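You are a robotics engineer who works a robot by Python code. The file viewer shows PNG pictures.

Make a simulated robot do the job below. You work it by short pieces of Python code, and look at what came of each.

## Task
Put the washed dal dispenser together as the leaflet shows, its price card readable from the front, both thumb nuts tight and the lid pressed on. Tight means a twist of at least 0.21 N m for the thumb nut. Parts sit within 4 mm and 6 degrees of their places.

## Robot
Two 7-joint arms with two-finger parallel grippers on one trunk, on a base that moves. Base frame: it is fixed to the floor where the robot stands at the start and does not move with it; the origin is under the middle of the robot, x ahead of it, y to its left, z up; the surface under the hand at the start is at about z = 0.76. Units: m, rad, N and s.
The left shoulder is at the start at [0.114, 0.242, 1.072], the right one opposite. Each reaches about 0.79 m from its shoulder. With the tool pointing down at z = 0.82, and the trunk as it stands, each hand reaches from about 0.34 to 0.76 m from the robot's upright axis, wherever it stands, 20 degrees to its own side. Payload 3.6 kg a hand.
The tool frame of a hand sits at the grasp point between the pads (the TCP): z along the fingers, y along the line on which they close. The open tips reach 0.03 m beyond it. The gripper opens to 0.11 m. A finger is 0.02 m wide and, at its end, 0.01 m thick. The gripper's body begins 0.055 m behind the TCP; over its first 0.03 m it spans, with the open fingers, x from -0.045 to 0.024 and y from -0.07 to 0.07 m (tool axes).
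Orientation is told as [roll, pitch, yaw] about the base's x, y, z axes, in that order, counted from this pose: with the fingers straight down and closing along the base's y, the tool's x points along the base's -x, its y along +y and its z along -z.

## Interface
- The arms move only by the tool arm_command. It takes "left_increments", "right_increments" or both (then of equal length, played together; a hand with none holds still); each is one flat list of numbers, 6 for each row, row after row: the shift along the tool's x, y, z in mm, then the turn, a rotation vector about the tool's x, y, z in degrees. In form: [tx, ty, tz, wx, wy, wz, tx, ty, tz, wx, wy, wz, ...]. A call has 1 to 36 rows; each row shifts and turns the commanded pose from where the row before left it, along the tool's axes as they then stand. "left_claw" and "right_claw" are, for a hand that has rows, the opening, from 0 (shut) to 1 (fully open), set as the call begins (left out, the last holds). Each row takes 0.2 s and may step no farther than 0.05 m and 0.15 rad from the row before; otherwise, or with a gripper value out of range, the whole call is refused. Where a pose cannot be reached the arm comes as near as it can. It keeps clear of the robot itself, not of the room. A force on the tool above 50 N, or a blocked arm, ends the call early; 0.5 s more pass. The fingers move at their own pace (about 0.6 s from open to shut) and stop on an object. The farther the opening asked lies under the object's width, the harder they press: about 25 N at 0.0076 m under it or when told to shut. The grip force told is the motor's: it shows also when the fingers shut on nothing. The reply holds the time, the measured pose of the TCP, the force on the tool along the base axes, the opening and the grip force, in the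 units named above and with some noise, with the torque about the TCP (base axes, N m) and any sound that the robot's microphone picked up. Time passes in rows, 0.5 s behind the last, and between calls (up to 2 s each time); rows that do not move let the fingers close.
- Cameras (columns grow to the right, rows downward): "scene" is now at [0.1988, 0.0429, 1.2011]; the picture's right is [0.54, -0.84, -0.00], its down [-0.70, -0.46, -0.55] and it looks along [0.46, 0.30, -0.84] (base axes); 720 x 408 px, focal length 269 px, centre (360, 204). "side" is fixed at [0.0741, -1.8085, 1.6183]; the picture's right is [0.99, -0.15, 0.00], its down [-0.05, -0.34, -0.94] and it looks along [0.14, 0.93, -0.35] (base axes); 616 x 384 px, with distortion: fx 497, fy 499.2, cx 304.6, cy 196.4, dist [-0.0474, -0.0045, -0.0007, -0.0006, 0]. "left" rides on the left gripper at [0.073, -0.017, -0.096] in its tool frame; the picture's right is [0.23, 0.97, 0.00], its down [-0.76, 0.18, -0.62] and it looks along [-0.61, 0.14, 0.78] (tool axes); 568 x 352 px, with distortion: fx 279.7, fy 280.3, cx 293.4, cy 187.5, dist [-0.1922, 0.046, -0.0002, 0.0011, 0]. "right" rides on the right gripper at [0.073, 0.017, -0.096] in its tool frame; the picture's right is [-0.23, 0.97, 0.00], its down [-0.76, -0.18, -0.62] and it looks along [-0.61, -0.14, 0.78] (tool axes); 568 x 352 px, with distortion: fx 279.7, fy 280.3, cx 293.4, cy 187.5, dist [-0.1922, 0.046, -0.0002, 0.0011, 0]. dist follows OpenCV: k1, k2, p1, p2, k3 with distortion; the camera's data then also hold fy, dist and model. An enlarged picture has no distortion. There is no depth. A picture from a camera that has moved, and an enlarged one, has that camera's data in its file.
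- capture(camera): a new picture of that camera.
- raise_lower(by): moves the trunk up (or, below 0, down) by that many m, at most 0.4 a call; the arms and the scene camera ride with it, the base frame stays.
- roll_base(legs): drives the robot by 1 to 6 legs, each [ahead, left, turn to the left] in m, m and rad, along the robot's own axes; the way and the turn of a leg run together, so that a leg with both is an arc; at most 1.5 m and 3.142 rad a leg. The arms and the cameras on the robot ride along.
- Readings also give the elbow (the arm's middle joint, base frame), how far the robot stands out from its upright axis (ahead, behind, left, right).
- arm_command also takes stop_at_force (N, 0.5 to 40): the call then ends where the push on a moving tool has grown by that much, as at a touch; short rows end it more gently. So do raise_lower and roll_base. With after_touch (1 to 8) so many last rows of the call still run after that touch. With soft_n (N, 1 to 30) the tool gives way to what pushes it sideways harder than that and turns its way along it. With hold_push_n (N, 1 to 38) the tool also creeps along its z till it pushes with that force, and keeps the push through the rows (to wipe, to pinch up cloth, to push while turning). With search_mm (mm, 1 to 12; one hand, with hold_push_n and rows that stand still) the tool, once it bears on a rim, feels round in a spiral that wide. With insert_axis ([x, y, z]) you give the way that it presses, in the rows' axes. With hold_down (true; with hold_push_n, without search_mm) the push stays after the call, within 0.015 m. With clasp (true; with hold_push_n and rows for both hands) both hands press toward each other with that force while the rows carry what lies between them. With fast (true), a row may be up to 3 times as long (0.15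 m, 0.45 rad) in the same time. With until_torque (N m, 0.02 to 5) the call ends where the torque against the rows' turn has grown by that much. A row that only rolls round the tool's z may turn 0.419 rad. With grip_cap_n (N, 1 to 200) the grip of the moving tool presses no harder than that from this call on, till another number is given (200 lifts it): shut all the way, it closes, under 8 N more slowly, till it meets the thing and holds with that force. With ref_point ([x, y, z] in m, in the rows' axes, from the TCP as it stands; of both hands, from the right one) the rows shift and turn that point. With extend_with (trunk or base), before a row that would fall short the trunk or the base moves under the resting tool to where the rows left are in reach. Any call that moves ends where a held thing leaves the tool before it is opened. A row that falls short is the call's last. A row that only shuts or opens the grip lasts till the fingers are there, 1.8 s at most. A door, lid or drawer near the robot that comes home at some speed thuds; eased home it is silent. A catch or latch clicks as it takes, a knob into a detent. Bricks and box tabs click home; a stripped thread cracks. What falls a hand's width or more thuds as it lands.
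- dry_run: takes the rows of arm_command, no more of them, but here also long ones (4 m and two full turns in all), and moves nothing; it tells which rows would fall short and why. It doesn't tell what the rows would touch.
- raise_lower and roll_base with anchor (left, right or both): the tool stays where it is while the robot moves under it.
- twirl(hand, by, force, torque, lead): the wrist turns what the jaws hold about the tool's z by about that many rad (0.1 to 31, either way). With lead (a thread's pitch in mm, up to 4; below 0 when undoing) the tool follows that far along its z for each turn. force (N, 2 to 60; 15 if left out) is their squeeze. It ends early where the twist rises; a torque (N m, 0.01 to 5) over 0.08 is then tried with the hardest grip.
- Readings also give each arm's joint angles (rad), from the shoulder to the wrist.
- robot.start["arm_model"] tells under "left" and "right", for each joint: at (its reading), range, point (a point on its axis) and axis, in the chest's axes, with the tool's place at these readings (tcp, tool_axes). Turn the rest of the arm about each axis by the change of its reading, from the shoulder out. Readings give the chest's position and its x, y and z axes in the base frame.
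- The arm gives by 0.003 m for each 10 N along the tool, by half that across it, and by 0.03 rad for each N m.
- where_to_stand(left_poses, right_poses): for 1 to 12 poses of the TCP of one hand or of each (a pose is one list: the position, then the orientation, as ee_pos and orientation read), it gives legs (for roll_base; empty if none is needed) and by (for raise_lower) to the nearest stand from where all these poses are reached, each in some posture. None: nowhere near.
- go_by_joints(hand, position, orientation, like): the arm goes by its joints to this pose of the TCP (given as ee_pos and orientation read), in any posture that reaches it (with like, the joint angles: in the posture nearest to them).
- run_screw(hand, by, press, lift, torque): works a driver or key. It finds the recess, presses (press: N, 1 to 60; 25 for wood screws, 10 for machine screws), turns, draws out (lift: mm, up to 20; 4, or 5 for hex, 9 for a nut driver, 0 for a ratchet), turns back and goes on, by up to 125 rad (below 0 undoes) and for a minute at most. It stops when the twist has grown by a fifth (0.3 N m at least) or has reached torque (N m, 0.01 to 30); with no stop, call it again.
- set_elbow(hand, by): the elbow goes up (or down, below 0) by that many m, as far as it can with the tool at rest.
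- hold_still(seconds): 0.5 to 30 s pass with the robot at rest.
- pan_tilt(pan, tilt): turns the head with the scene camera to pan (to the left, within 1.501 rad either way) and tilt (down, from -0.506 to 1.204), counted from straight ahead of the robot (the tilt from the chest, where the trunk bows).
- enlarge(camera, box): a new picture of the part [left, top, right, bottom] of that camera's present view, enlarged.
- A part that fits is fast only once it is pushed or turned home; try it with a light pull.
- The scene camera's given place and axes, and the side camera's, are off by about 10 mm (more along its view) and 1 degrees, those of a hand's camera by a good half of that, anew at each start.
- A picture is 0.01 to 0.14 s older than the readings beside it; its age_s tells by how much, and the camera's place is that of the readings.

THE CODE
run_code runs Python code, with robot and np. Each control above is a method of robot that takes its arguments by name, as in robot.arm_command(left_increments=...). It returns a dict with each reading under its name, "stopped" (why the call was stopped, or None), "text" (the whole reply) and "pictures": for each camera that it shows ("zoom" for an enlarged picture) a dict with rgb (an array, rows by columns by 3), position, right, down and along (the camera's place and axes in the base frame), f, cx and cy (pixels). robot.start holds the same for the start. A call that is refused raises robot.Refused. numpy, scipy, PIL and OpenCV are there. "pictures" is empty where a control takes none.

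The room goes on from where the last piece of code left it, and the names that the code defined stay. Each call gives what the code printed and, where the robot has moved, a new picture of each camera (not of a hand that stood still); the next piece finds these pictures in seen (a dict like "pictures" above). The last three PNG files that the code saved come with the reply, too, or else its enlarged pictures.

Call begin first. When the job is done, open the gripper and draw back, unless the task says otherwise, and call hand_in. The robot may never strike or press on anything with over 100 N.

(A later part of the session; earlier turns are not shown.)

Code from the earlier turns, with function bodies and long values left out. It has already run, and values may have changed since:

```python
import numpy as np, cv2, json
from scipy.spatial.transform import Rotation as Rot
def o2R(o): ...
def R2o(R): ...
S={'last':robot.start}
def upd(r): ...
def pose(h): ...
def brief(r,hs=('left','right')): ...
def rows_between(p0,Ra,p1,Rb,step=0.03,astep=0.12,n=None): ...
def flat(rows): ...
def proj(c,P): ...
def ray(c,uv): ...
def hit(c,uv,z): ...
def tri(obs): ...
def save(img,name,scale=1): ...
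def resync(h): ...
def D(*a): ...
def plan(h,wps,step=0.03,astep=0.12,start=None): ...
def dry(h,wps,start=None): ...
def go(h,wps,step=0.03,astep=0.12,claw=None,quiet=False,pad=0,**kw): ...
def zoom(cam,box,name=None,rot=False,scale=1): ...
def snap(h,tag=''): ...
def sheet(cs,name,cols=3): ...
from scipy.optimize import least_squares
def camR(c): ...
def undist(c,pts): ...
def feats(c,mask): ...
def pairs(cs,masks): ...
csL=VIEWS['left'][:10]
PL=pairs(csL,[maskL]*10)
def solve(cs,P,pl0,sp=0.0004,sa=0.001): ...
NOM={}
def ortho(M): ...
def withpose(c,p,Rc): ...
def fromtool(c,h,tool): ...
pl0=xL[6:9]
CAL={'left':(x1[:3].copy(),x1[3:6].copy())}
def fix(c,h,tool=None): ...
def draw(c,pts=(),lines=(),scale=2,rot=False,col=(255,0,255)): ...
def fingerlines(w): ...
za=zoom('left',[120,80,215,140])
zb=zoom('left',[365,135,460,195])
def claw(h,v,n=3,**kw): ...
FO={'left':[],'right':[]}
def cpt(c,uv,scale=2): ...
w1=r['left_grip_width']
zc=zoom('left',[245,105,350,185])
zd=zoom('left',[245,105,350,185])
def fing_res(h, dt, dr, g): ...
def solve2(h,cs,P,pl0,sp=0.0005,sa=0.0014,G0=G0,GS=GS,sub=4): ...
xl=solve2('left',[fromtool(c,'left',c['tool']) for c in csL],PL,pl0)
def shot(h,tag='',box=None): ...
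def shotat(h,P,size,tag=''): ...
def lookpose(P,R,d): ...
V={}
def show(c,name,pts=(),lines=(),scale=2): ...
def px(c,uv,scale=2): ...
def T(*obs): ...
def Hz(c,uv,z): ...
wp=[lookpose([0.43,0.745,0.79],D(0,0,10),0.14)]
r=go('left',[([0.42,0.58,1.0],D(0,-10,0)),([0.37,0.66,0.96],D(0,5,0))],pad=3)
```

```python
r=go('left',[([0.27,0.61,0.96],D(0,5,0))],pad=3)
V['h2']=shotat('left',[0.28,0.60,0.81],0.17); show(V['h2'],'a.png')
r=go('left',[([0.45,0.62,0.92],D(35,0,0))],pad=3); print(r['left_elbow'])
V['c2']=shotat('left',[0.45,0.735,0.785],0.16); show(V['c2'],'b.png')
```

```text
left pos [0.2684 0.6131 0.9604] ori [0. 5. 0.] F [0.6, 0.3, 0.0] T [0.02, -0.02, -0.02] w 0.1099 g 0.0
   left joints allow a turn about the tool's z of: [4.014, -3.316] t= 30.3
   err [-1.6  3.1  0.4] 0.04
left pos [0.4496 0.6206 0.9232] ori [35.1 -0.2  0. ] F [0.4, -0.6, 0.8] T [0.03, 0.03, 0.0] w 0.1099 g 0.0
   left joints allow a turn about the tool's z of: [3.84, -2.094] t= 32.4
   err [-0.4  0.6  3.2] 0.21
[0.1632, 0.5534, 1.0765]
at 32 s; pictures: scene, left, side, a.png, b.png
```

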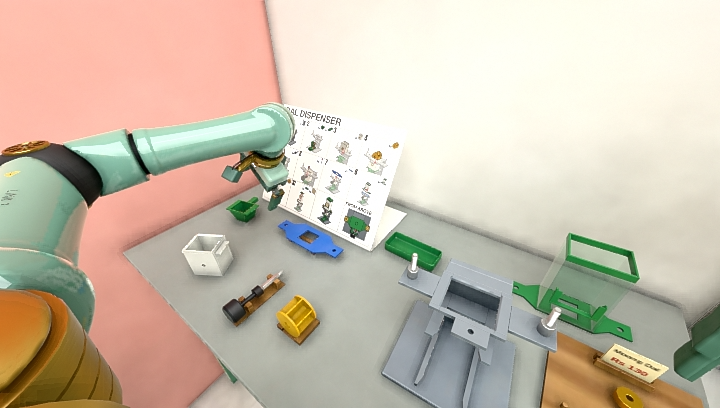

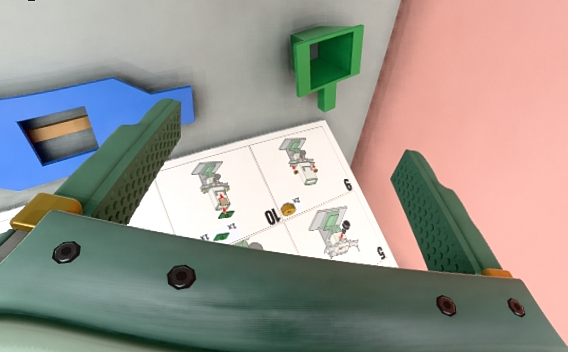

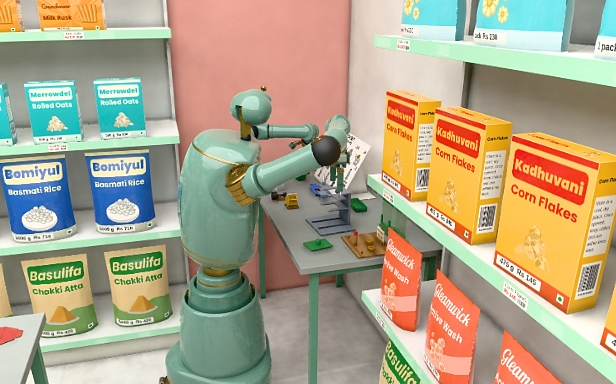

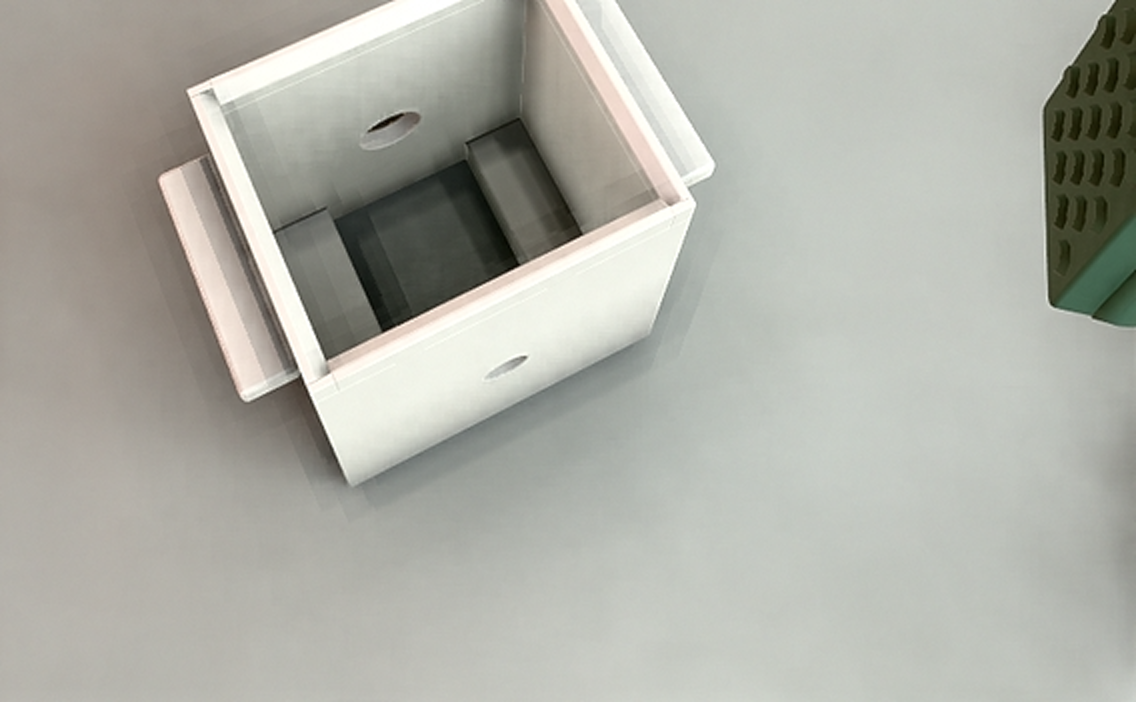

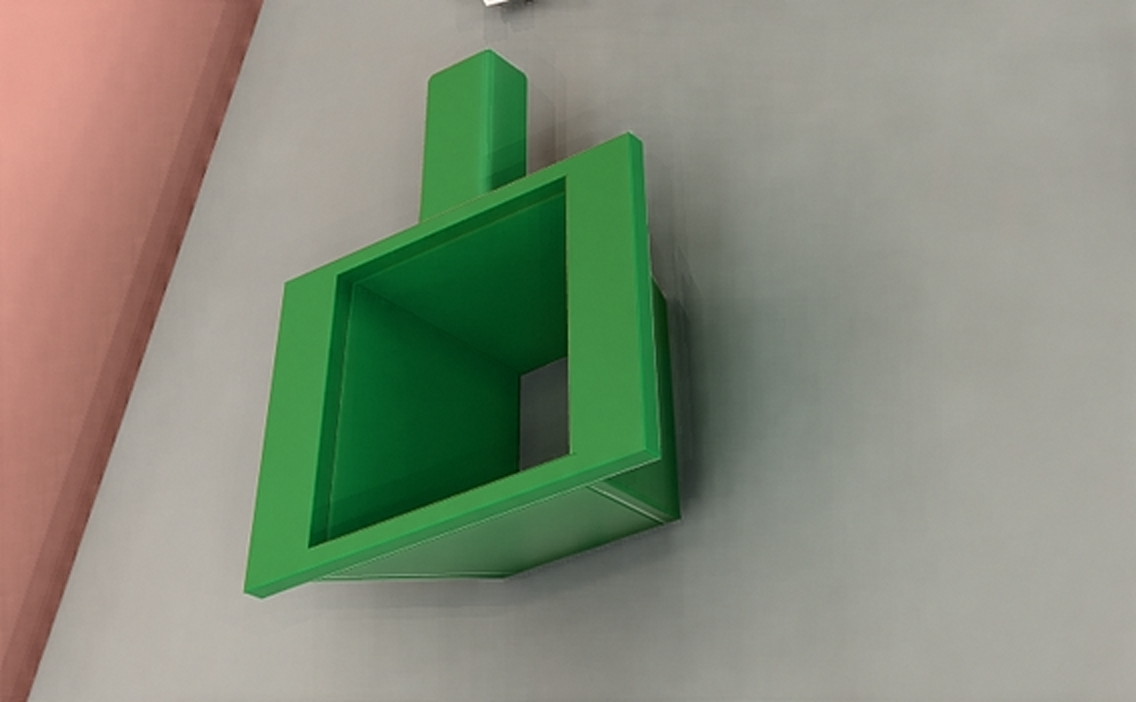

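```python
a,b=V['c1'],V['c2']
ch={}
for n,u,v in [('farL',(287,98),(285,282)),('farR',(860,32),(629,131)),('nearR',(892,367),(643,447)),('nearL',(261,445),(244,591)),('iFarL',(385,105),(337,275)),('iFarR',(766,61),(566,176)),('iNearR',(784,358),(570,454)),('iNearL',(371,408),(308,548)),('botR',(769,467),(681,518)),('botL',(505,500),(503,577)),('underNR',(892,381),(661,459))]:
    ch[n],e=T((a,u),(b,v)); print(n,ch[n],e)
print('handle',T((V['w1'],(443,290)),(b,(488,48))),T((V['w1'],(417,292)),(b,(428,78))))
print(np.linalg.norm(ch['farL']-ch['farR']),np.linalg.norm(ch['farL']-ch['nearL']))
print('housing', T((V['h1'],(250,663)),(V['h2'],(187,91))))
for uv in [(130,700),(200,500),(335,170)]: print('wall',Hz(V['w1'],uv,0.76))
print('leaflet',Hz(V['w1'],(407,276),0.76),Hz(V['w1'],(850,308),0.76))
```

```text
farL [0.4475 0.7895 0.801 ] [0.3, 0.3]
farR [0.4732 0.7184 0.8016] [0.4, 0.4]
nearR [0.4267 0.7011 0.8022] [0.5, 0.5]
nearL [0.401  0.7724 0.8008] [0.4, 0.4]
iFarL [0.449  0.7762 0.8013] [0.3, 0.3]
iFarR [0.4658 0.7292 0.8018] [0.2, 0.2]
iNearR [0.4251 0.7143 0.8015] [0.3, 0.3]
iNearL [0.4082 0.7611 0.8012] [0.3, 0.3]
botR [0.4265 0.722  0.7623] [0.4, 0.4]
botL [0.4142 0.7556 0.7623] [0.5, 0.5]
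underNR [0.4268 0.7016 0.7973] [0.3, 0.3]
handle (array([0.4889, 0.7546, 0.8032]), [0.8, 0.8]) (array([0.4849, 0.7696, 0.8018]), [0.5, 0.5])
0.07556060319357223 0.049465753881992564
housing (array([0.2954, 0.665 , 0.8368]), [0.3, 0.3])
wall [0.2371 0.8533 0.76  ]
wall [0.3445 0.8665 0.76  ]
wall [0.6196 0.906  0.76  ]
leaflet [0.5245 0.8016 0.76  ] [0.5627 0.4997 0.76  ]
at 32 s; pictures: none, as the robot has not moved
```

```python
r=go('left',[([0.40,0.55,0.97],D(0,0,0)),([0.33,0.42,0.94],D(0,5,0))],pad=3)
V['s1']=shotat('left',[0.325,0.465,0.785],0.24); show(V['s1'],'a.png')
V['wh1']=shotat('left',[0.325,0.35,0.785],0.12); show(V['wh1'],'b.png')
r=go('left',[([0.25,0.40,0.88],D(0,-35,10))],pad=3)
V['s2']=shot('left'); 
V['wh2']=shotat('left',[0.325,0.35,0.785],0.10); show(V['wh2'],'c.png')
V['s2z']=shotat('left',[0.325,0.465,0.785],0.16)
```

```text
left pos [0.3284 0.4214 0.9407] ori [-0.1  4.7  0.1] F [0.7, 0.0, 0.6] T [-0.01, -0.03, -0.02] w 0.1099 g 0.1
   left joints allow a turn about the tool's z of: [4.538, -1.571] t= 35.5
   err [-1.6  1.4  0.7] 0.33
!! resync; err mm 71.9 deg 28.8
left pos [0.3065 0.4156 0.9217] ori [ 0.8 -7.   2.9] F [0.5, 0.5, -0.6] T [-0.03, 0.02, -0.01] w 0.1099 g 0.1
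   left hand out of reach, approached as far as the arm can: row 2 (row 2: joint 4 at its end (1 is at the shoulder); short by 0.004 m and 0.017 rad) | left joints allow a turn about the tool's z of: [4.887, -1.92] t= 36.5
   err [56.5 15.6 41.7] 28.81
at 36 s; pictures: scene, left, side, a.png, b.png, c.png
```

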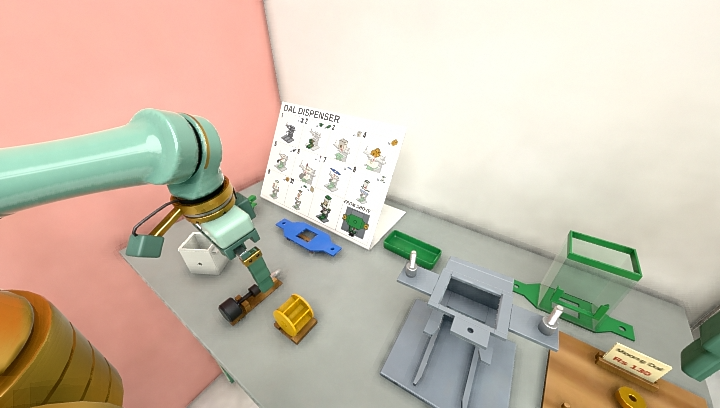

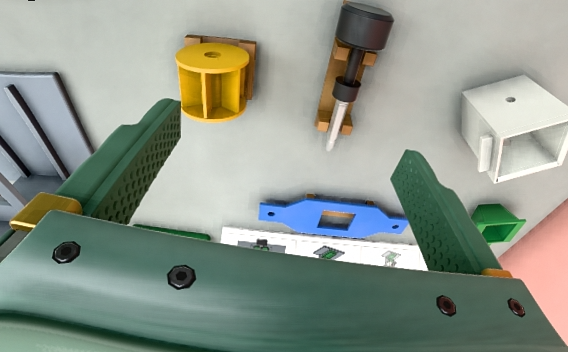

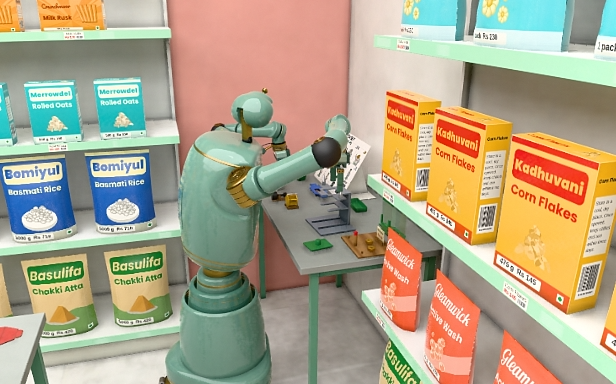

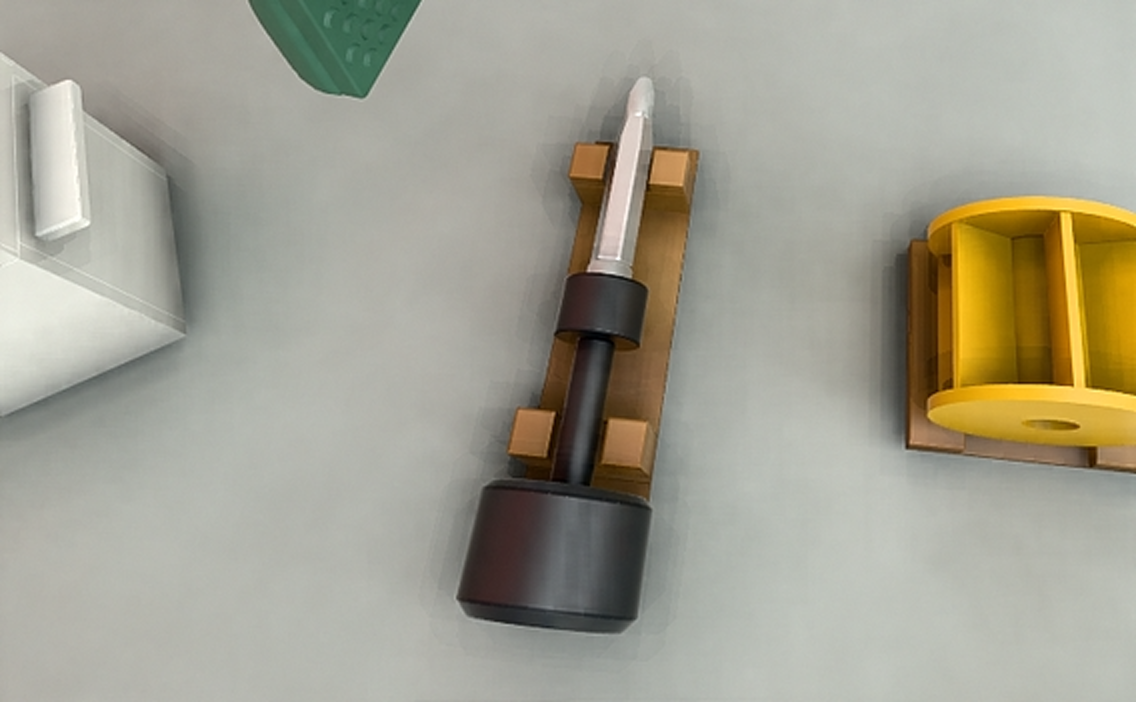

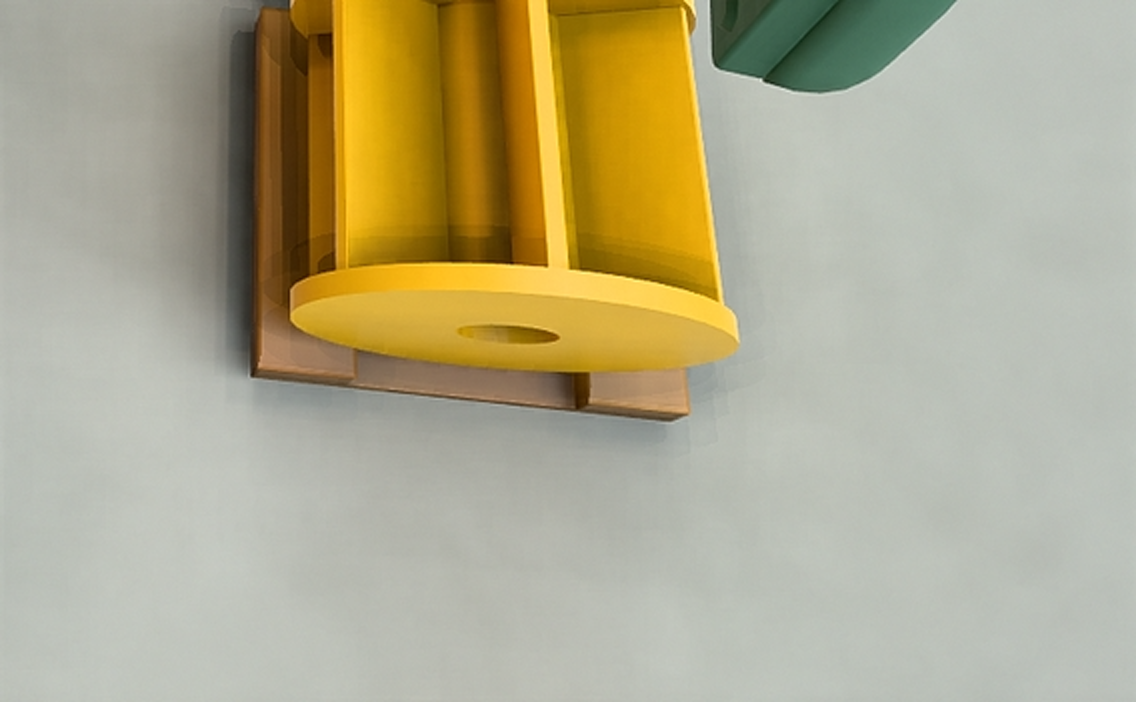

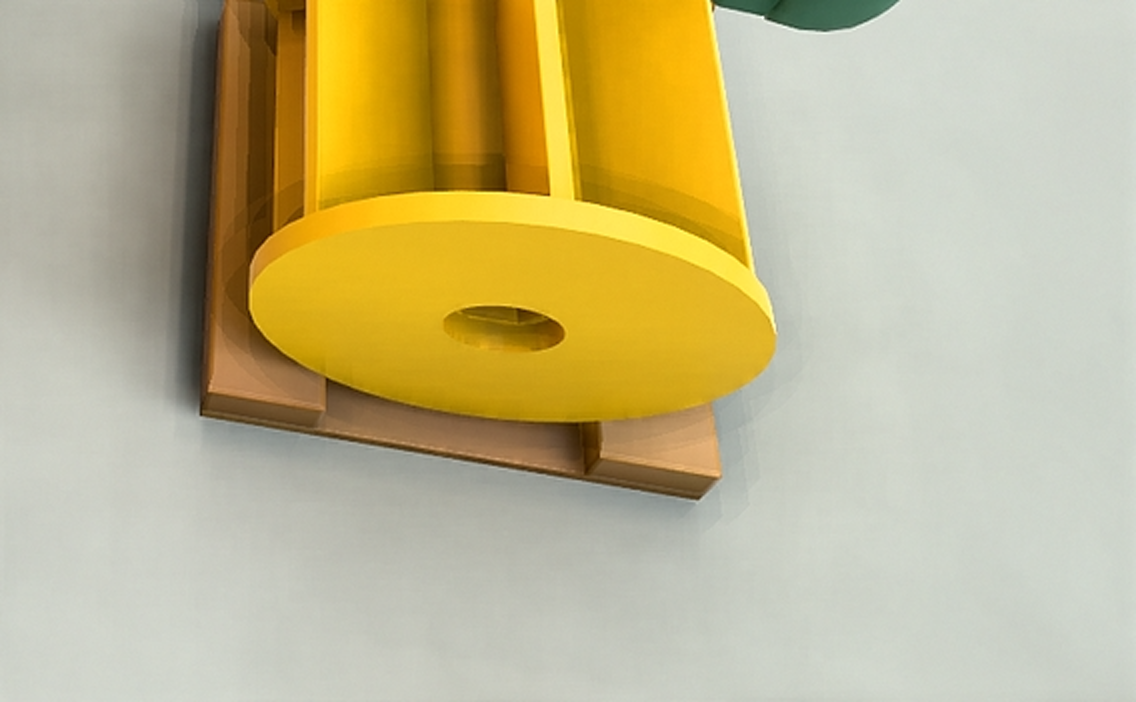

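```python
show(V['s2z'],'c.png')
r=go('left',[([0.36,0.40,1.08],D(0,0,0)),([0.50,0.14,1.10],D(0,15,0))],pad=3)
V['st1']=shotat('left',[0.50,0.12,0.94],0.27); show(V['st1'],'a.png')
V['st1f']=shot('left'); show(V['st1f'],'b.png')
```

```text
!! resync; err mm 298.2 deg 15.2
left pos [0.3582 0.4014 1.0775] ori [ 0.2 -0.2 -0.1] F [-0.4, 0.4, -0.2] T [0.01, 0.0, -0.02] w 0.1099 g 0.1
   left hand out of reach, approached as far as the arm can: row 6 (row 6: joint 5 at its end (1 is at the shoulder); short by 0.006 m and 0.017 rad) | left joints allow a turn about the tool's z of: [4.014, -2.094] t= 38.5
   err [-141.8  261.4  -22.5] 15.17
at 39 s; pictures: scene, left, side, c.png, a.png, b.png
```

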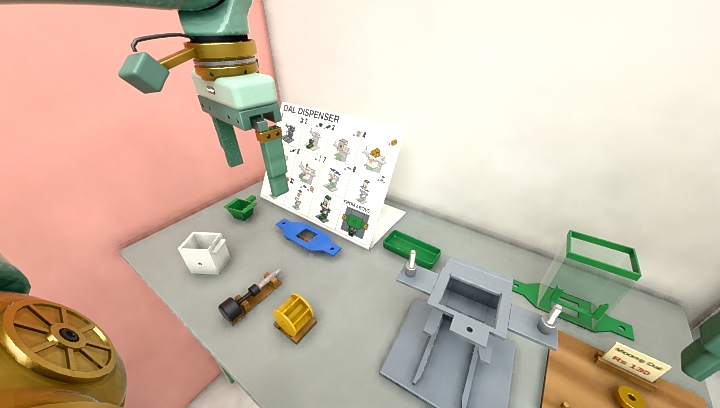

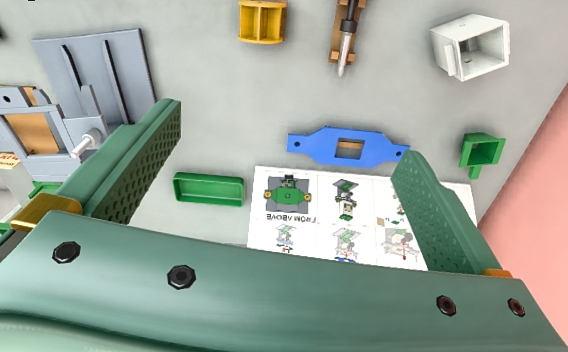

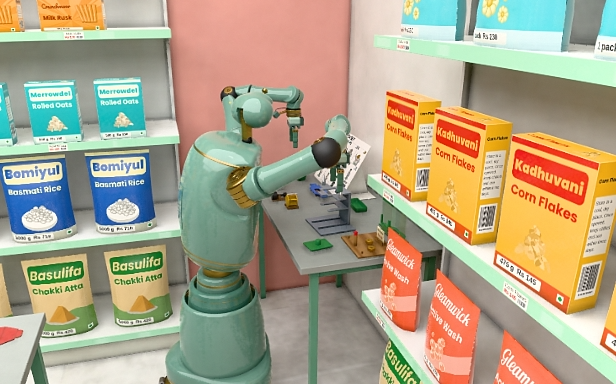

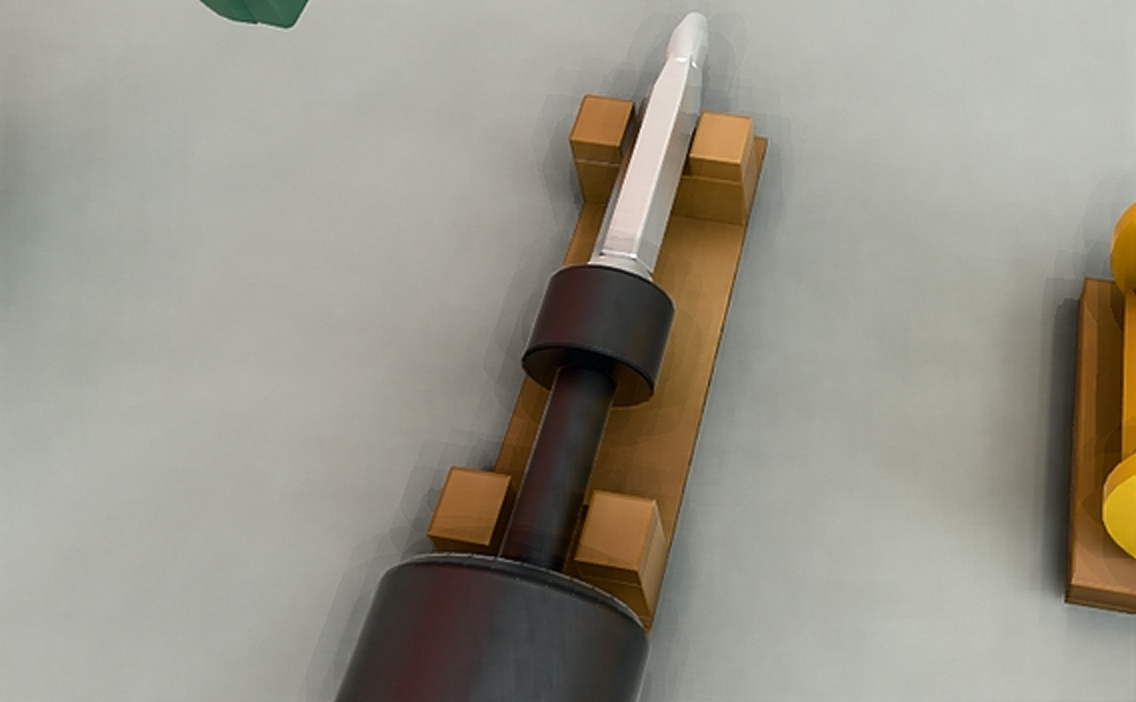

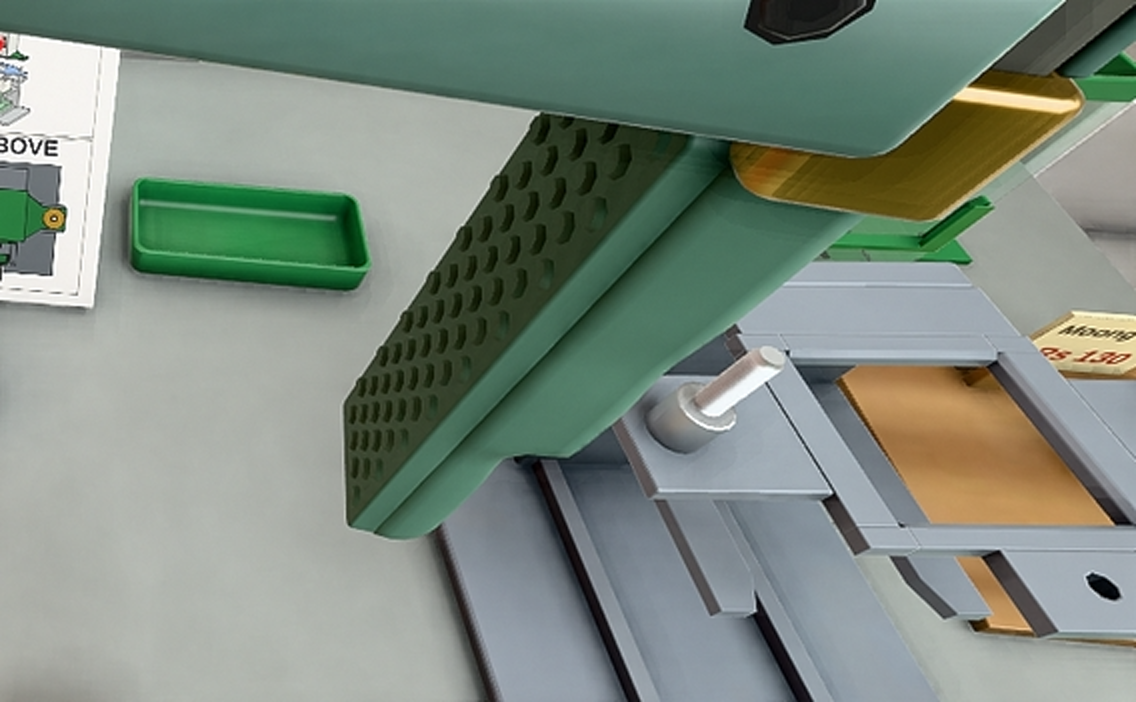

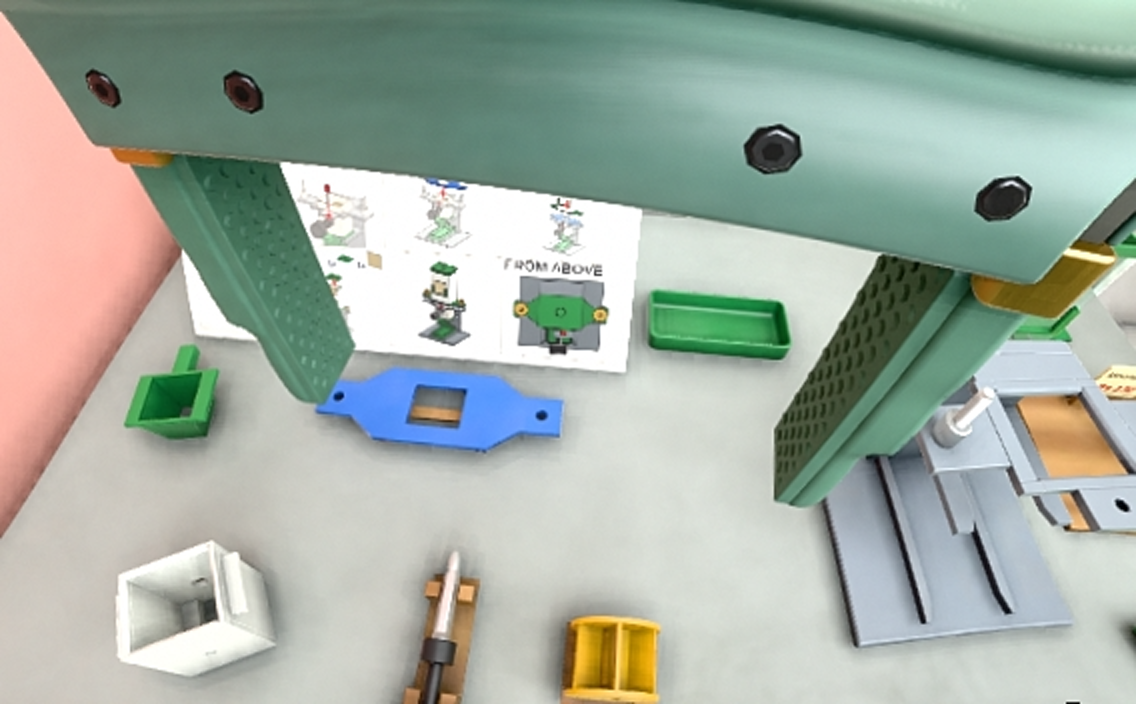

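```python
V['ov1']=V['st1f']
r=upd(robot.pan_tilt(pan=-0.7,tilt=0.45)); c=robot.capture(camera='scene')['pictures']['scene']; V['scR']=c
save(c,'a.png',2)
cs=robot.capture(camera='side')['pictures']['side']
print(r['left_joint angles'],r['right_joint angles'])
```

```text
[0.607, 2.22, -0.031, 2.1, 2.866, -1.871, 0.993] [2.414, 0.527, -1.707, 1.885, -1.672, 1.916, -2.435]
at 41 s; pictures: scene, side, a.png
```

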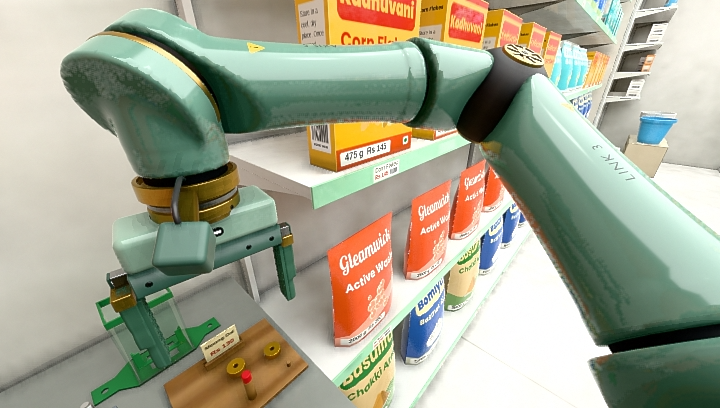

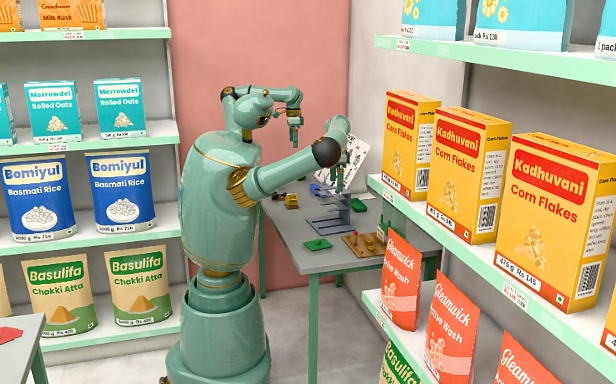

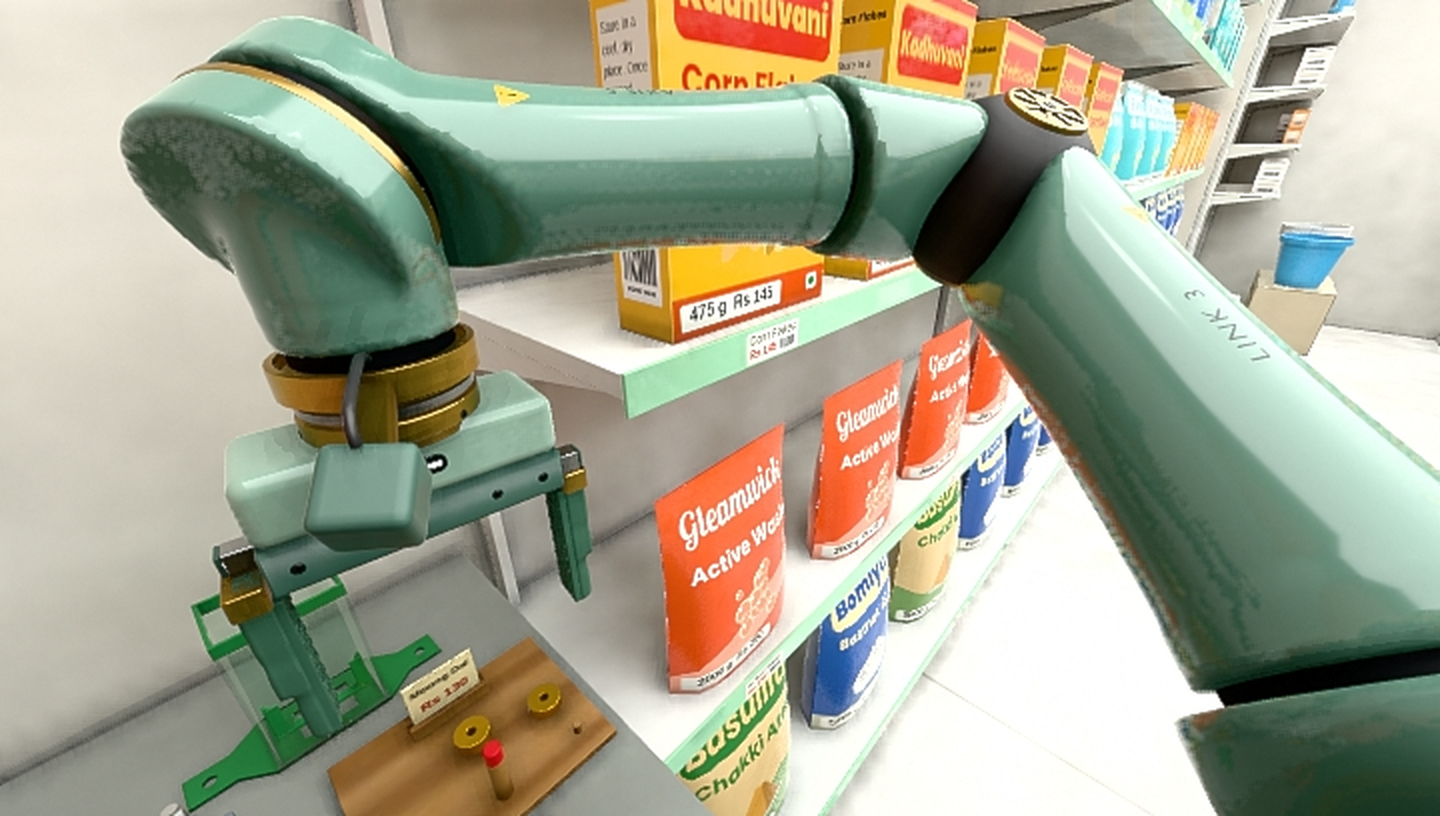

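```python
print('shelf corner',tri([(V['scR'],(312,187)),(cs,(367,176))]))
print('box top/bottom',tri([(V['scR'],(336,171)),(cs,(382,183))]))
AM=robot.start['arm_model']
def fk_chest(h,q):
    m=AM[h]; Rm=np.eye(3); t=np.zeros(3); pts=[]; axs=[]
    for i in range(7):
        p=np.array(m['point'][i]); a=np.array(m['axis'][i]); a=a/np.linalg.norm(a)
        pts.append(Rm@p+t); axs.append(Rm@a)
        Ri=Rot.from_rotvec(a*(q[i]-m['at'][i])).as_matrix()
        t=t+Rm@(p-Ri@p); Rm=Rm@Ri
    return Rm@np.array(m['tcp'])+t, Rm@ortho(np.array(m['tool_axes']).T), np.array(pts), np.array(axs)
def chest(r=None):
    r=r or S['last']; return np.array(r['chest position']),ortho(np.array(r['chest axes']).T)
def fk(h,q,ch=None):
    cp,cR=ch or chest(); p,R,pts,axs=fk_chest(h,q); return cR@p+cp,cR@R,pts@cR.T+cp,axs@cR.T
for h in ('left','right'):
    p,R,pts,_=fk(h,S['last'][h+'_joint angles']); print(p,pose(h)[0],np.degrees(R2o(R)),pts[3],S['last'][h+'_elbow']); print(pts)
def ik(h,p,R,q0,ch=None,it=60):
    q=np.array(q0,float); rg=np.array(AM[h]['range'])
    for k in range(it):
        P,Q,pts,axs=fk(h,q,ch)
        e=np.r_[p-P,0.3*Rot.from_matrix(R@Q.T).as_rotvec()]
        if np.linalg.norm(e)<2e-4: return q,True
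        J=np.vstack([np.cross(axs,P-pts).T,0.3*axs.T])
        dq=J.T@np.linalg.solve(J@J.T+1e-4*np.eye(6),e)
        s=np.abs(dq).max(); q=np.clip(q+dq*min(1,0.4/s),rg[:,0],rg[:,1])
    return q,False
def iks(h,p,R,ch=None,n=60,seed=0):
    rg=np.array(AM[h]['range']); rs=np.random.RandomState(seed); out=[]
    for i in range(n):
        q,ok=ik(h,np.array(p),R,rs.uniform(rg[:,0],rg[:,1]),ch)
        if ok: out.append((np.min(np.minimum(q-rg[:,0],rg[:,1]-q)),q,fk(h,q,ch)[2][3]))
    out.sort(key=lambda a:-a[0]); return out
for m,q,e in iks('left',[0.5,0.14,1.1],D(0,10,0))[:20]: print(round(m,2),np.round(q,2),e)
```

```text
shelf corner (array([ 0.5294, -0.2441,  1.1007]), [3.4, 3.4])
box top/bottom (array([ 0.5632, -0.3111,  1.0986]), [5.9, 5.9])
[0.3574 0.4007 1.0769] [0.358  0.4012 1.0778] [ 0.1743 -0.3909  0.0222] [0.0815 0.491  1.2547] [0.0793, 0.4891, 1.2561]
[[0.116  0.174  1.0677]
 [0.1161 0.242  1.0677]
 [0.0974 0.3165 1.1211]
 [0.0815 0.491  1.2547]
 [0.1754 0.4757 1.2715]
 [0.3561 0.4001 1.2669]
 [0.3564 0.4003 1.2118]]
[ 0.4517 -0.1002  1.0439] [ 0.4518 -0.1001  1.0441] [ 0.0077  0.0437 -0.017 ] [ 0.357  -0.3733  1.2185] [0.3589, -0.3739, 1.217]
[[ 0.116  -0.1734  1.0677]
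 [ 0.116  -0.2414  1.0678]
 [ 0.184  -0.2885  1.1116]
 [ 0.357  -0.3733  1.2185]
 [ 0.4041 -0.2901  1.2332]
 [ 0.4518 -0.1002  1.2339]
 [ 0.4517 -0.1002  1.1789]]
0.04 [ 2.67  0.41 -2.11  1.48 -1.36  2.03 -2.97] [0.3264 0.3427 1.277 ]
0.03 [ 2.41  0.49 -1.69  1.48 -1.81  2.35 -2.97] [0.3618 0.3635 1.2195]
0.02 [ 2.73  0.38 -2.2   1.48 -1.27  1.97 -2.99] [0.3187 0.3347 1.2881]
at 41 s; pictures: none, as the robot has not moved
```

```python
r=upd(robot.raise_lower(by=0.12)); print(r['text']); resync('left');resync('right')
r=upd(robot.pan_tilt(pan=0.3,tilt=0.9))
for m,q,e in iks('left',[0.5,0.14,1.1],D(0,10,0))[:10]: print(round(m,2),np.round(q,2),e)
dry('left',[([0.50,0.14,1.10],D(0,15,0))])
```

```text
time_s: 42.5
left_ee_pos: [0.3592, 0.4009, 1.1953]
left_orientation: [0.005, -0.012, 0.0]
left_force: [-0.1, 0.3, 0.7]
left_torque: [-0.01, 0.02, 0.0]
left_grip_width: 0.1099
left_grasp_force: 0.0
left_joint angles: [0.26, 2.388, -0.019, 1.976, 2.855, -1.637, 0.759]
left_elbow: [0.0716, 0.4568, 1.4196]
right_ee_pos: [0.4525, -0.1001, 1.1627]
right_orientation: [0.003, 0.002, 0.0]
right_force: [0.2, -0.4, 0.6]
right_torque: [-0.02, 0.05, 0.01]
right_grip_width: 0.1097
right_grasp_force: 0.0
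right_joint angles: [2.265, 0.475, -1.765, 1.716, -1.693, 1.911, -2.566]
right_elbow: [0.3209, -0.3601, 1.3388]
trunk travel left (down, up): [-0.307, 0.456]
robot x, y, heading: [0.0001, -0.0021, -0.003]
stands out: [0.509, 0.27, 0.53, 0.425]
chest position: [0.0518, -0.0008, 1.1928]
chest axes: [[0.9898, -0.0001, -0.1423], [0.0, 1.0, -0.0002], [0.1423, 0.0002, 0.9898]]
head pan, tilt: [-0.698, 0.45]
0.17 [ 2.15  0.46 -1.92  1.48 -1.65  1.92 -2.84] [0.3397 0.3549 1.3046]
0.16 [ 1.8   0.49 -1.4   1.48  2.7  -2.4   1.96] [0.3582 0.3616 1.2226]
0.14 [ 2.35  0.35 -2.25  1.48 -1.29  1.67 -2.86] [0.3236 0.3284 1.3542]
0.13 [ 1.74  0.47 -1.31  1.48  2.73 -2.52  2.06] [0.3606 0.3587 1.208 ]
0.08 [ 1.91  0.49 -1.56  1.48 -2.06  2.23 -2.92] [0.3534 0.3637 1.2478]
0.05 [ 1.67  0.45 -1.19  1.48  2.81 -2.7   2.22] [0.3632 0.3533 1.1896]
0.04 [ 1.66  0.45 -1.18  1.48  2.82 -2.72  2.23] [0.3634 0.3528 1.188 ]
0.03 [ 1.63  0.44 -1.13  1.48 -2.79  2.83  2.95] [0.3644 0.3496 1.1798]
0.03 [ 1.84  0.49 -1.45  1.48 -2.2   2.35 -2.98] [0.3568 0.3627 1.2305]
0.01 [ 1.82  0.49 -1.42  1.48 -2.24  2.39 -3.  ] [0.3577 0.362  1.2252]
left hand would fall short: row 1 (row 1: joint 1, 2 at its end (1 is at the shoulder); short by 0.035 m and 0.035 rad; another posture of the arm reaches the last pose; with extend_with the robot looks for a place from which the rows are in reach)
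at 44 s; pictures: scene, right, left, side
```

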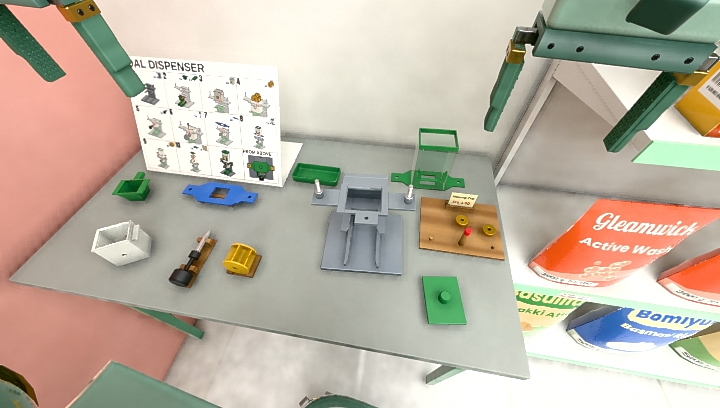

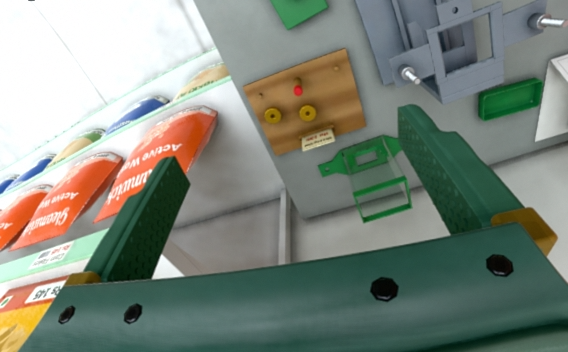

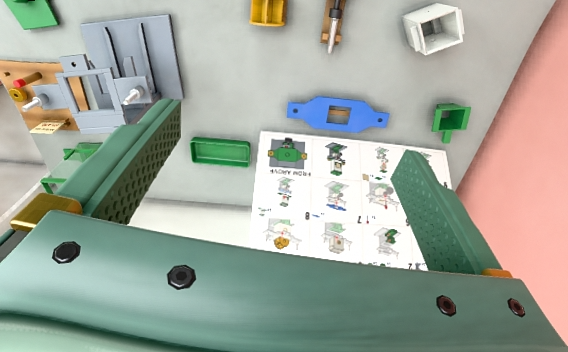

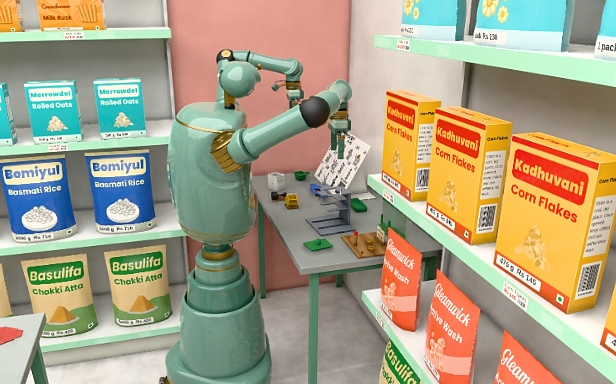

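```python
def gj(h,p,R,like=None):
    kw=dict(hand=h,position=[float(x) for x in p],orientation=[float(x) for x in R2o(R)])
    if like is not None: kw['like']=[float(x) for x in like]
    r=upd(robot.go_by_joints(**kw)); resync(h); brief(r,(h,)); print(r[h+'_joint angles']); return r
r=gj('left',[0.45,0.28,1.14],D(0,5,0),[1.9,0.7,-1.4,1.7,2.7,-2.3,1.96])
r=go('left',[([0.50,0.13,1.10],D(0,12,0))],pad=3); print(r['left_joint angles'])
V['st1']=shot('left'); show(V['st1'],'a.png')
```

```text
left pos [0.45   0.2797 1.1411] ori [-0.2  5.   0.1] F [-0.4, 0.5, -0.3] T [-0.03, -0.02, 0.01] w 0.1099 g 0.1
[1.988, 0.939, -1.478, 1.791, 2.805, -2.426, 1.841]
left pos [0.4985 0.1316 1.0982] ori [ 0.1 12.   0.3] F [0.1, 0.8, 0.5] T [0.02, 0.0, 0.03] w 0.1099 g 0.1
   left joints allow a turn about the tool's z of: [5.236, -1.571] t= 49.7
   err [-1.5  1.6 -1.8] 0.34
[1.902, 0.461, -1.546, 1.447, 2.731, -2.279, 1.861]
at 50 s; pictures: scene, left, side, a.png
```

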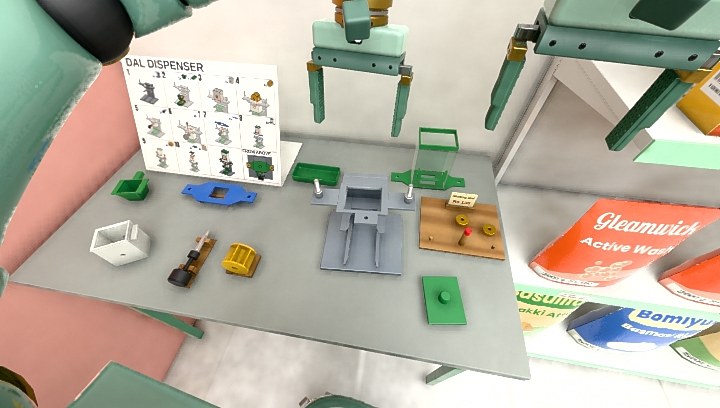

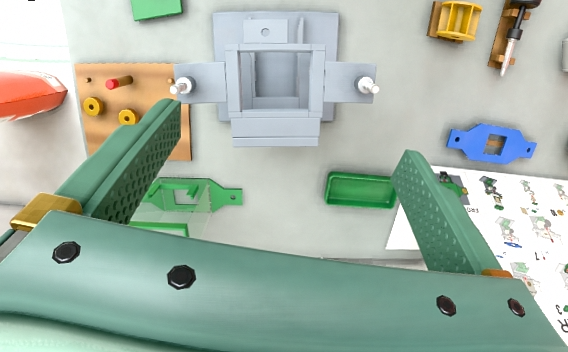

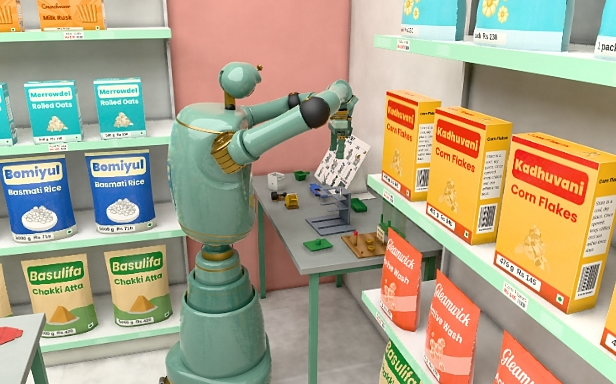

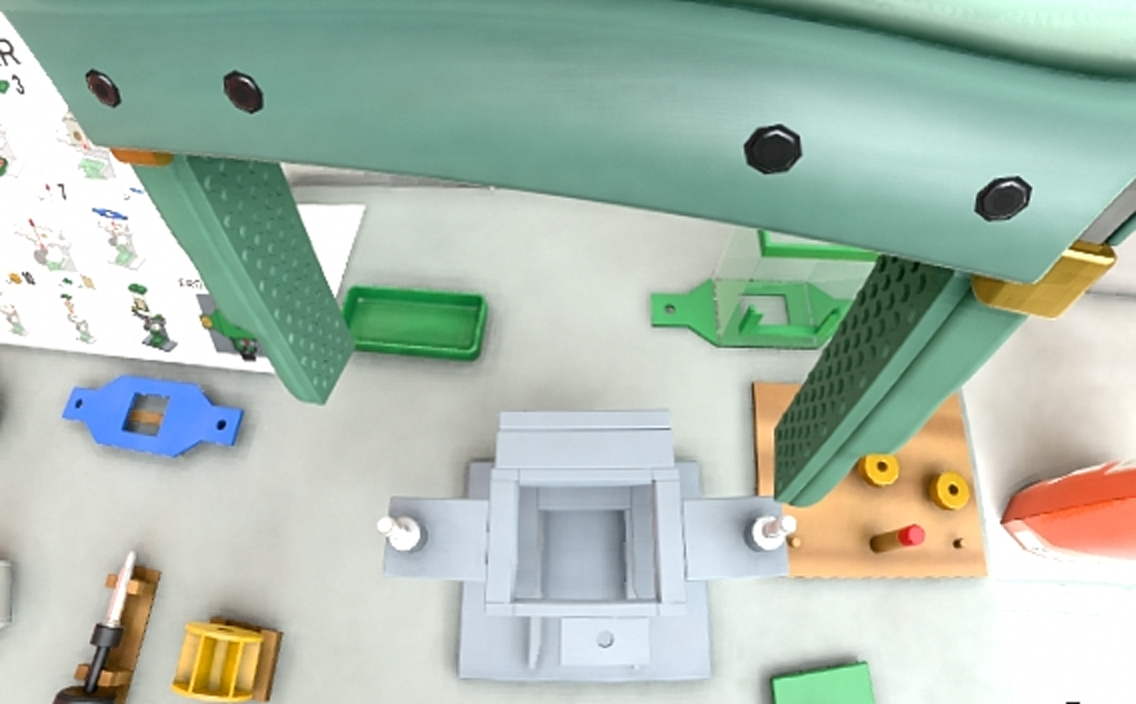

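```python
V['stA']=shot('left',box=[160,5,390,150]); show(V['stA'],'a.png')
dry('left',[([0.40,0.13,1.04],D(0,-20,5)),([0.39,0.13,0.98],D(0,-30,5))])
r=go('left',[([0.40,0.13,1.04],D(0,-18,5))],pad=3); print(r['left_joint angles'])
V['stB']=shot('left',box=[150,0,430,174]); show(V['stB'],'b.png')
```

```text
every row is in reach
left pos [0.402  0.1277 1.0407] ori [  0.1 -18.2   5. ] F [-0.1, 1.5, 0.5] T [0.02, -0.01, 0.01] w 0.1099 g 0.1
   left joints allow a turn about the tool's z of: [5.76, -0.698] t= 51.3
   err [ 2.  -2.3  0.7] 0.21
[1.791, 0.668, -1.539, 2.309, 2.025, -2.009, 2.382]
at 51 s; pictures: scene, left, side, a.png, b.png
```

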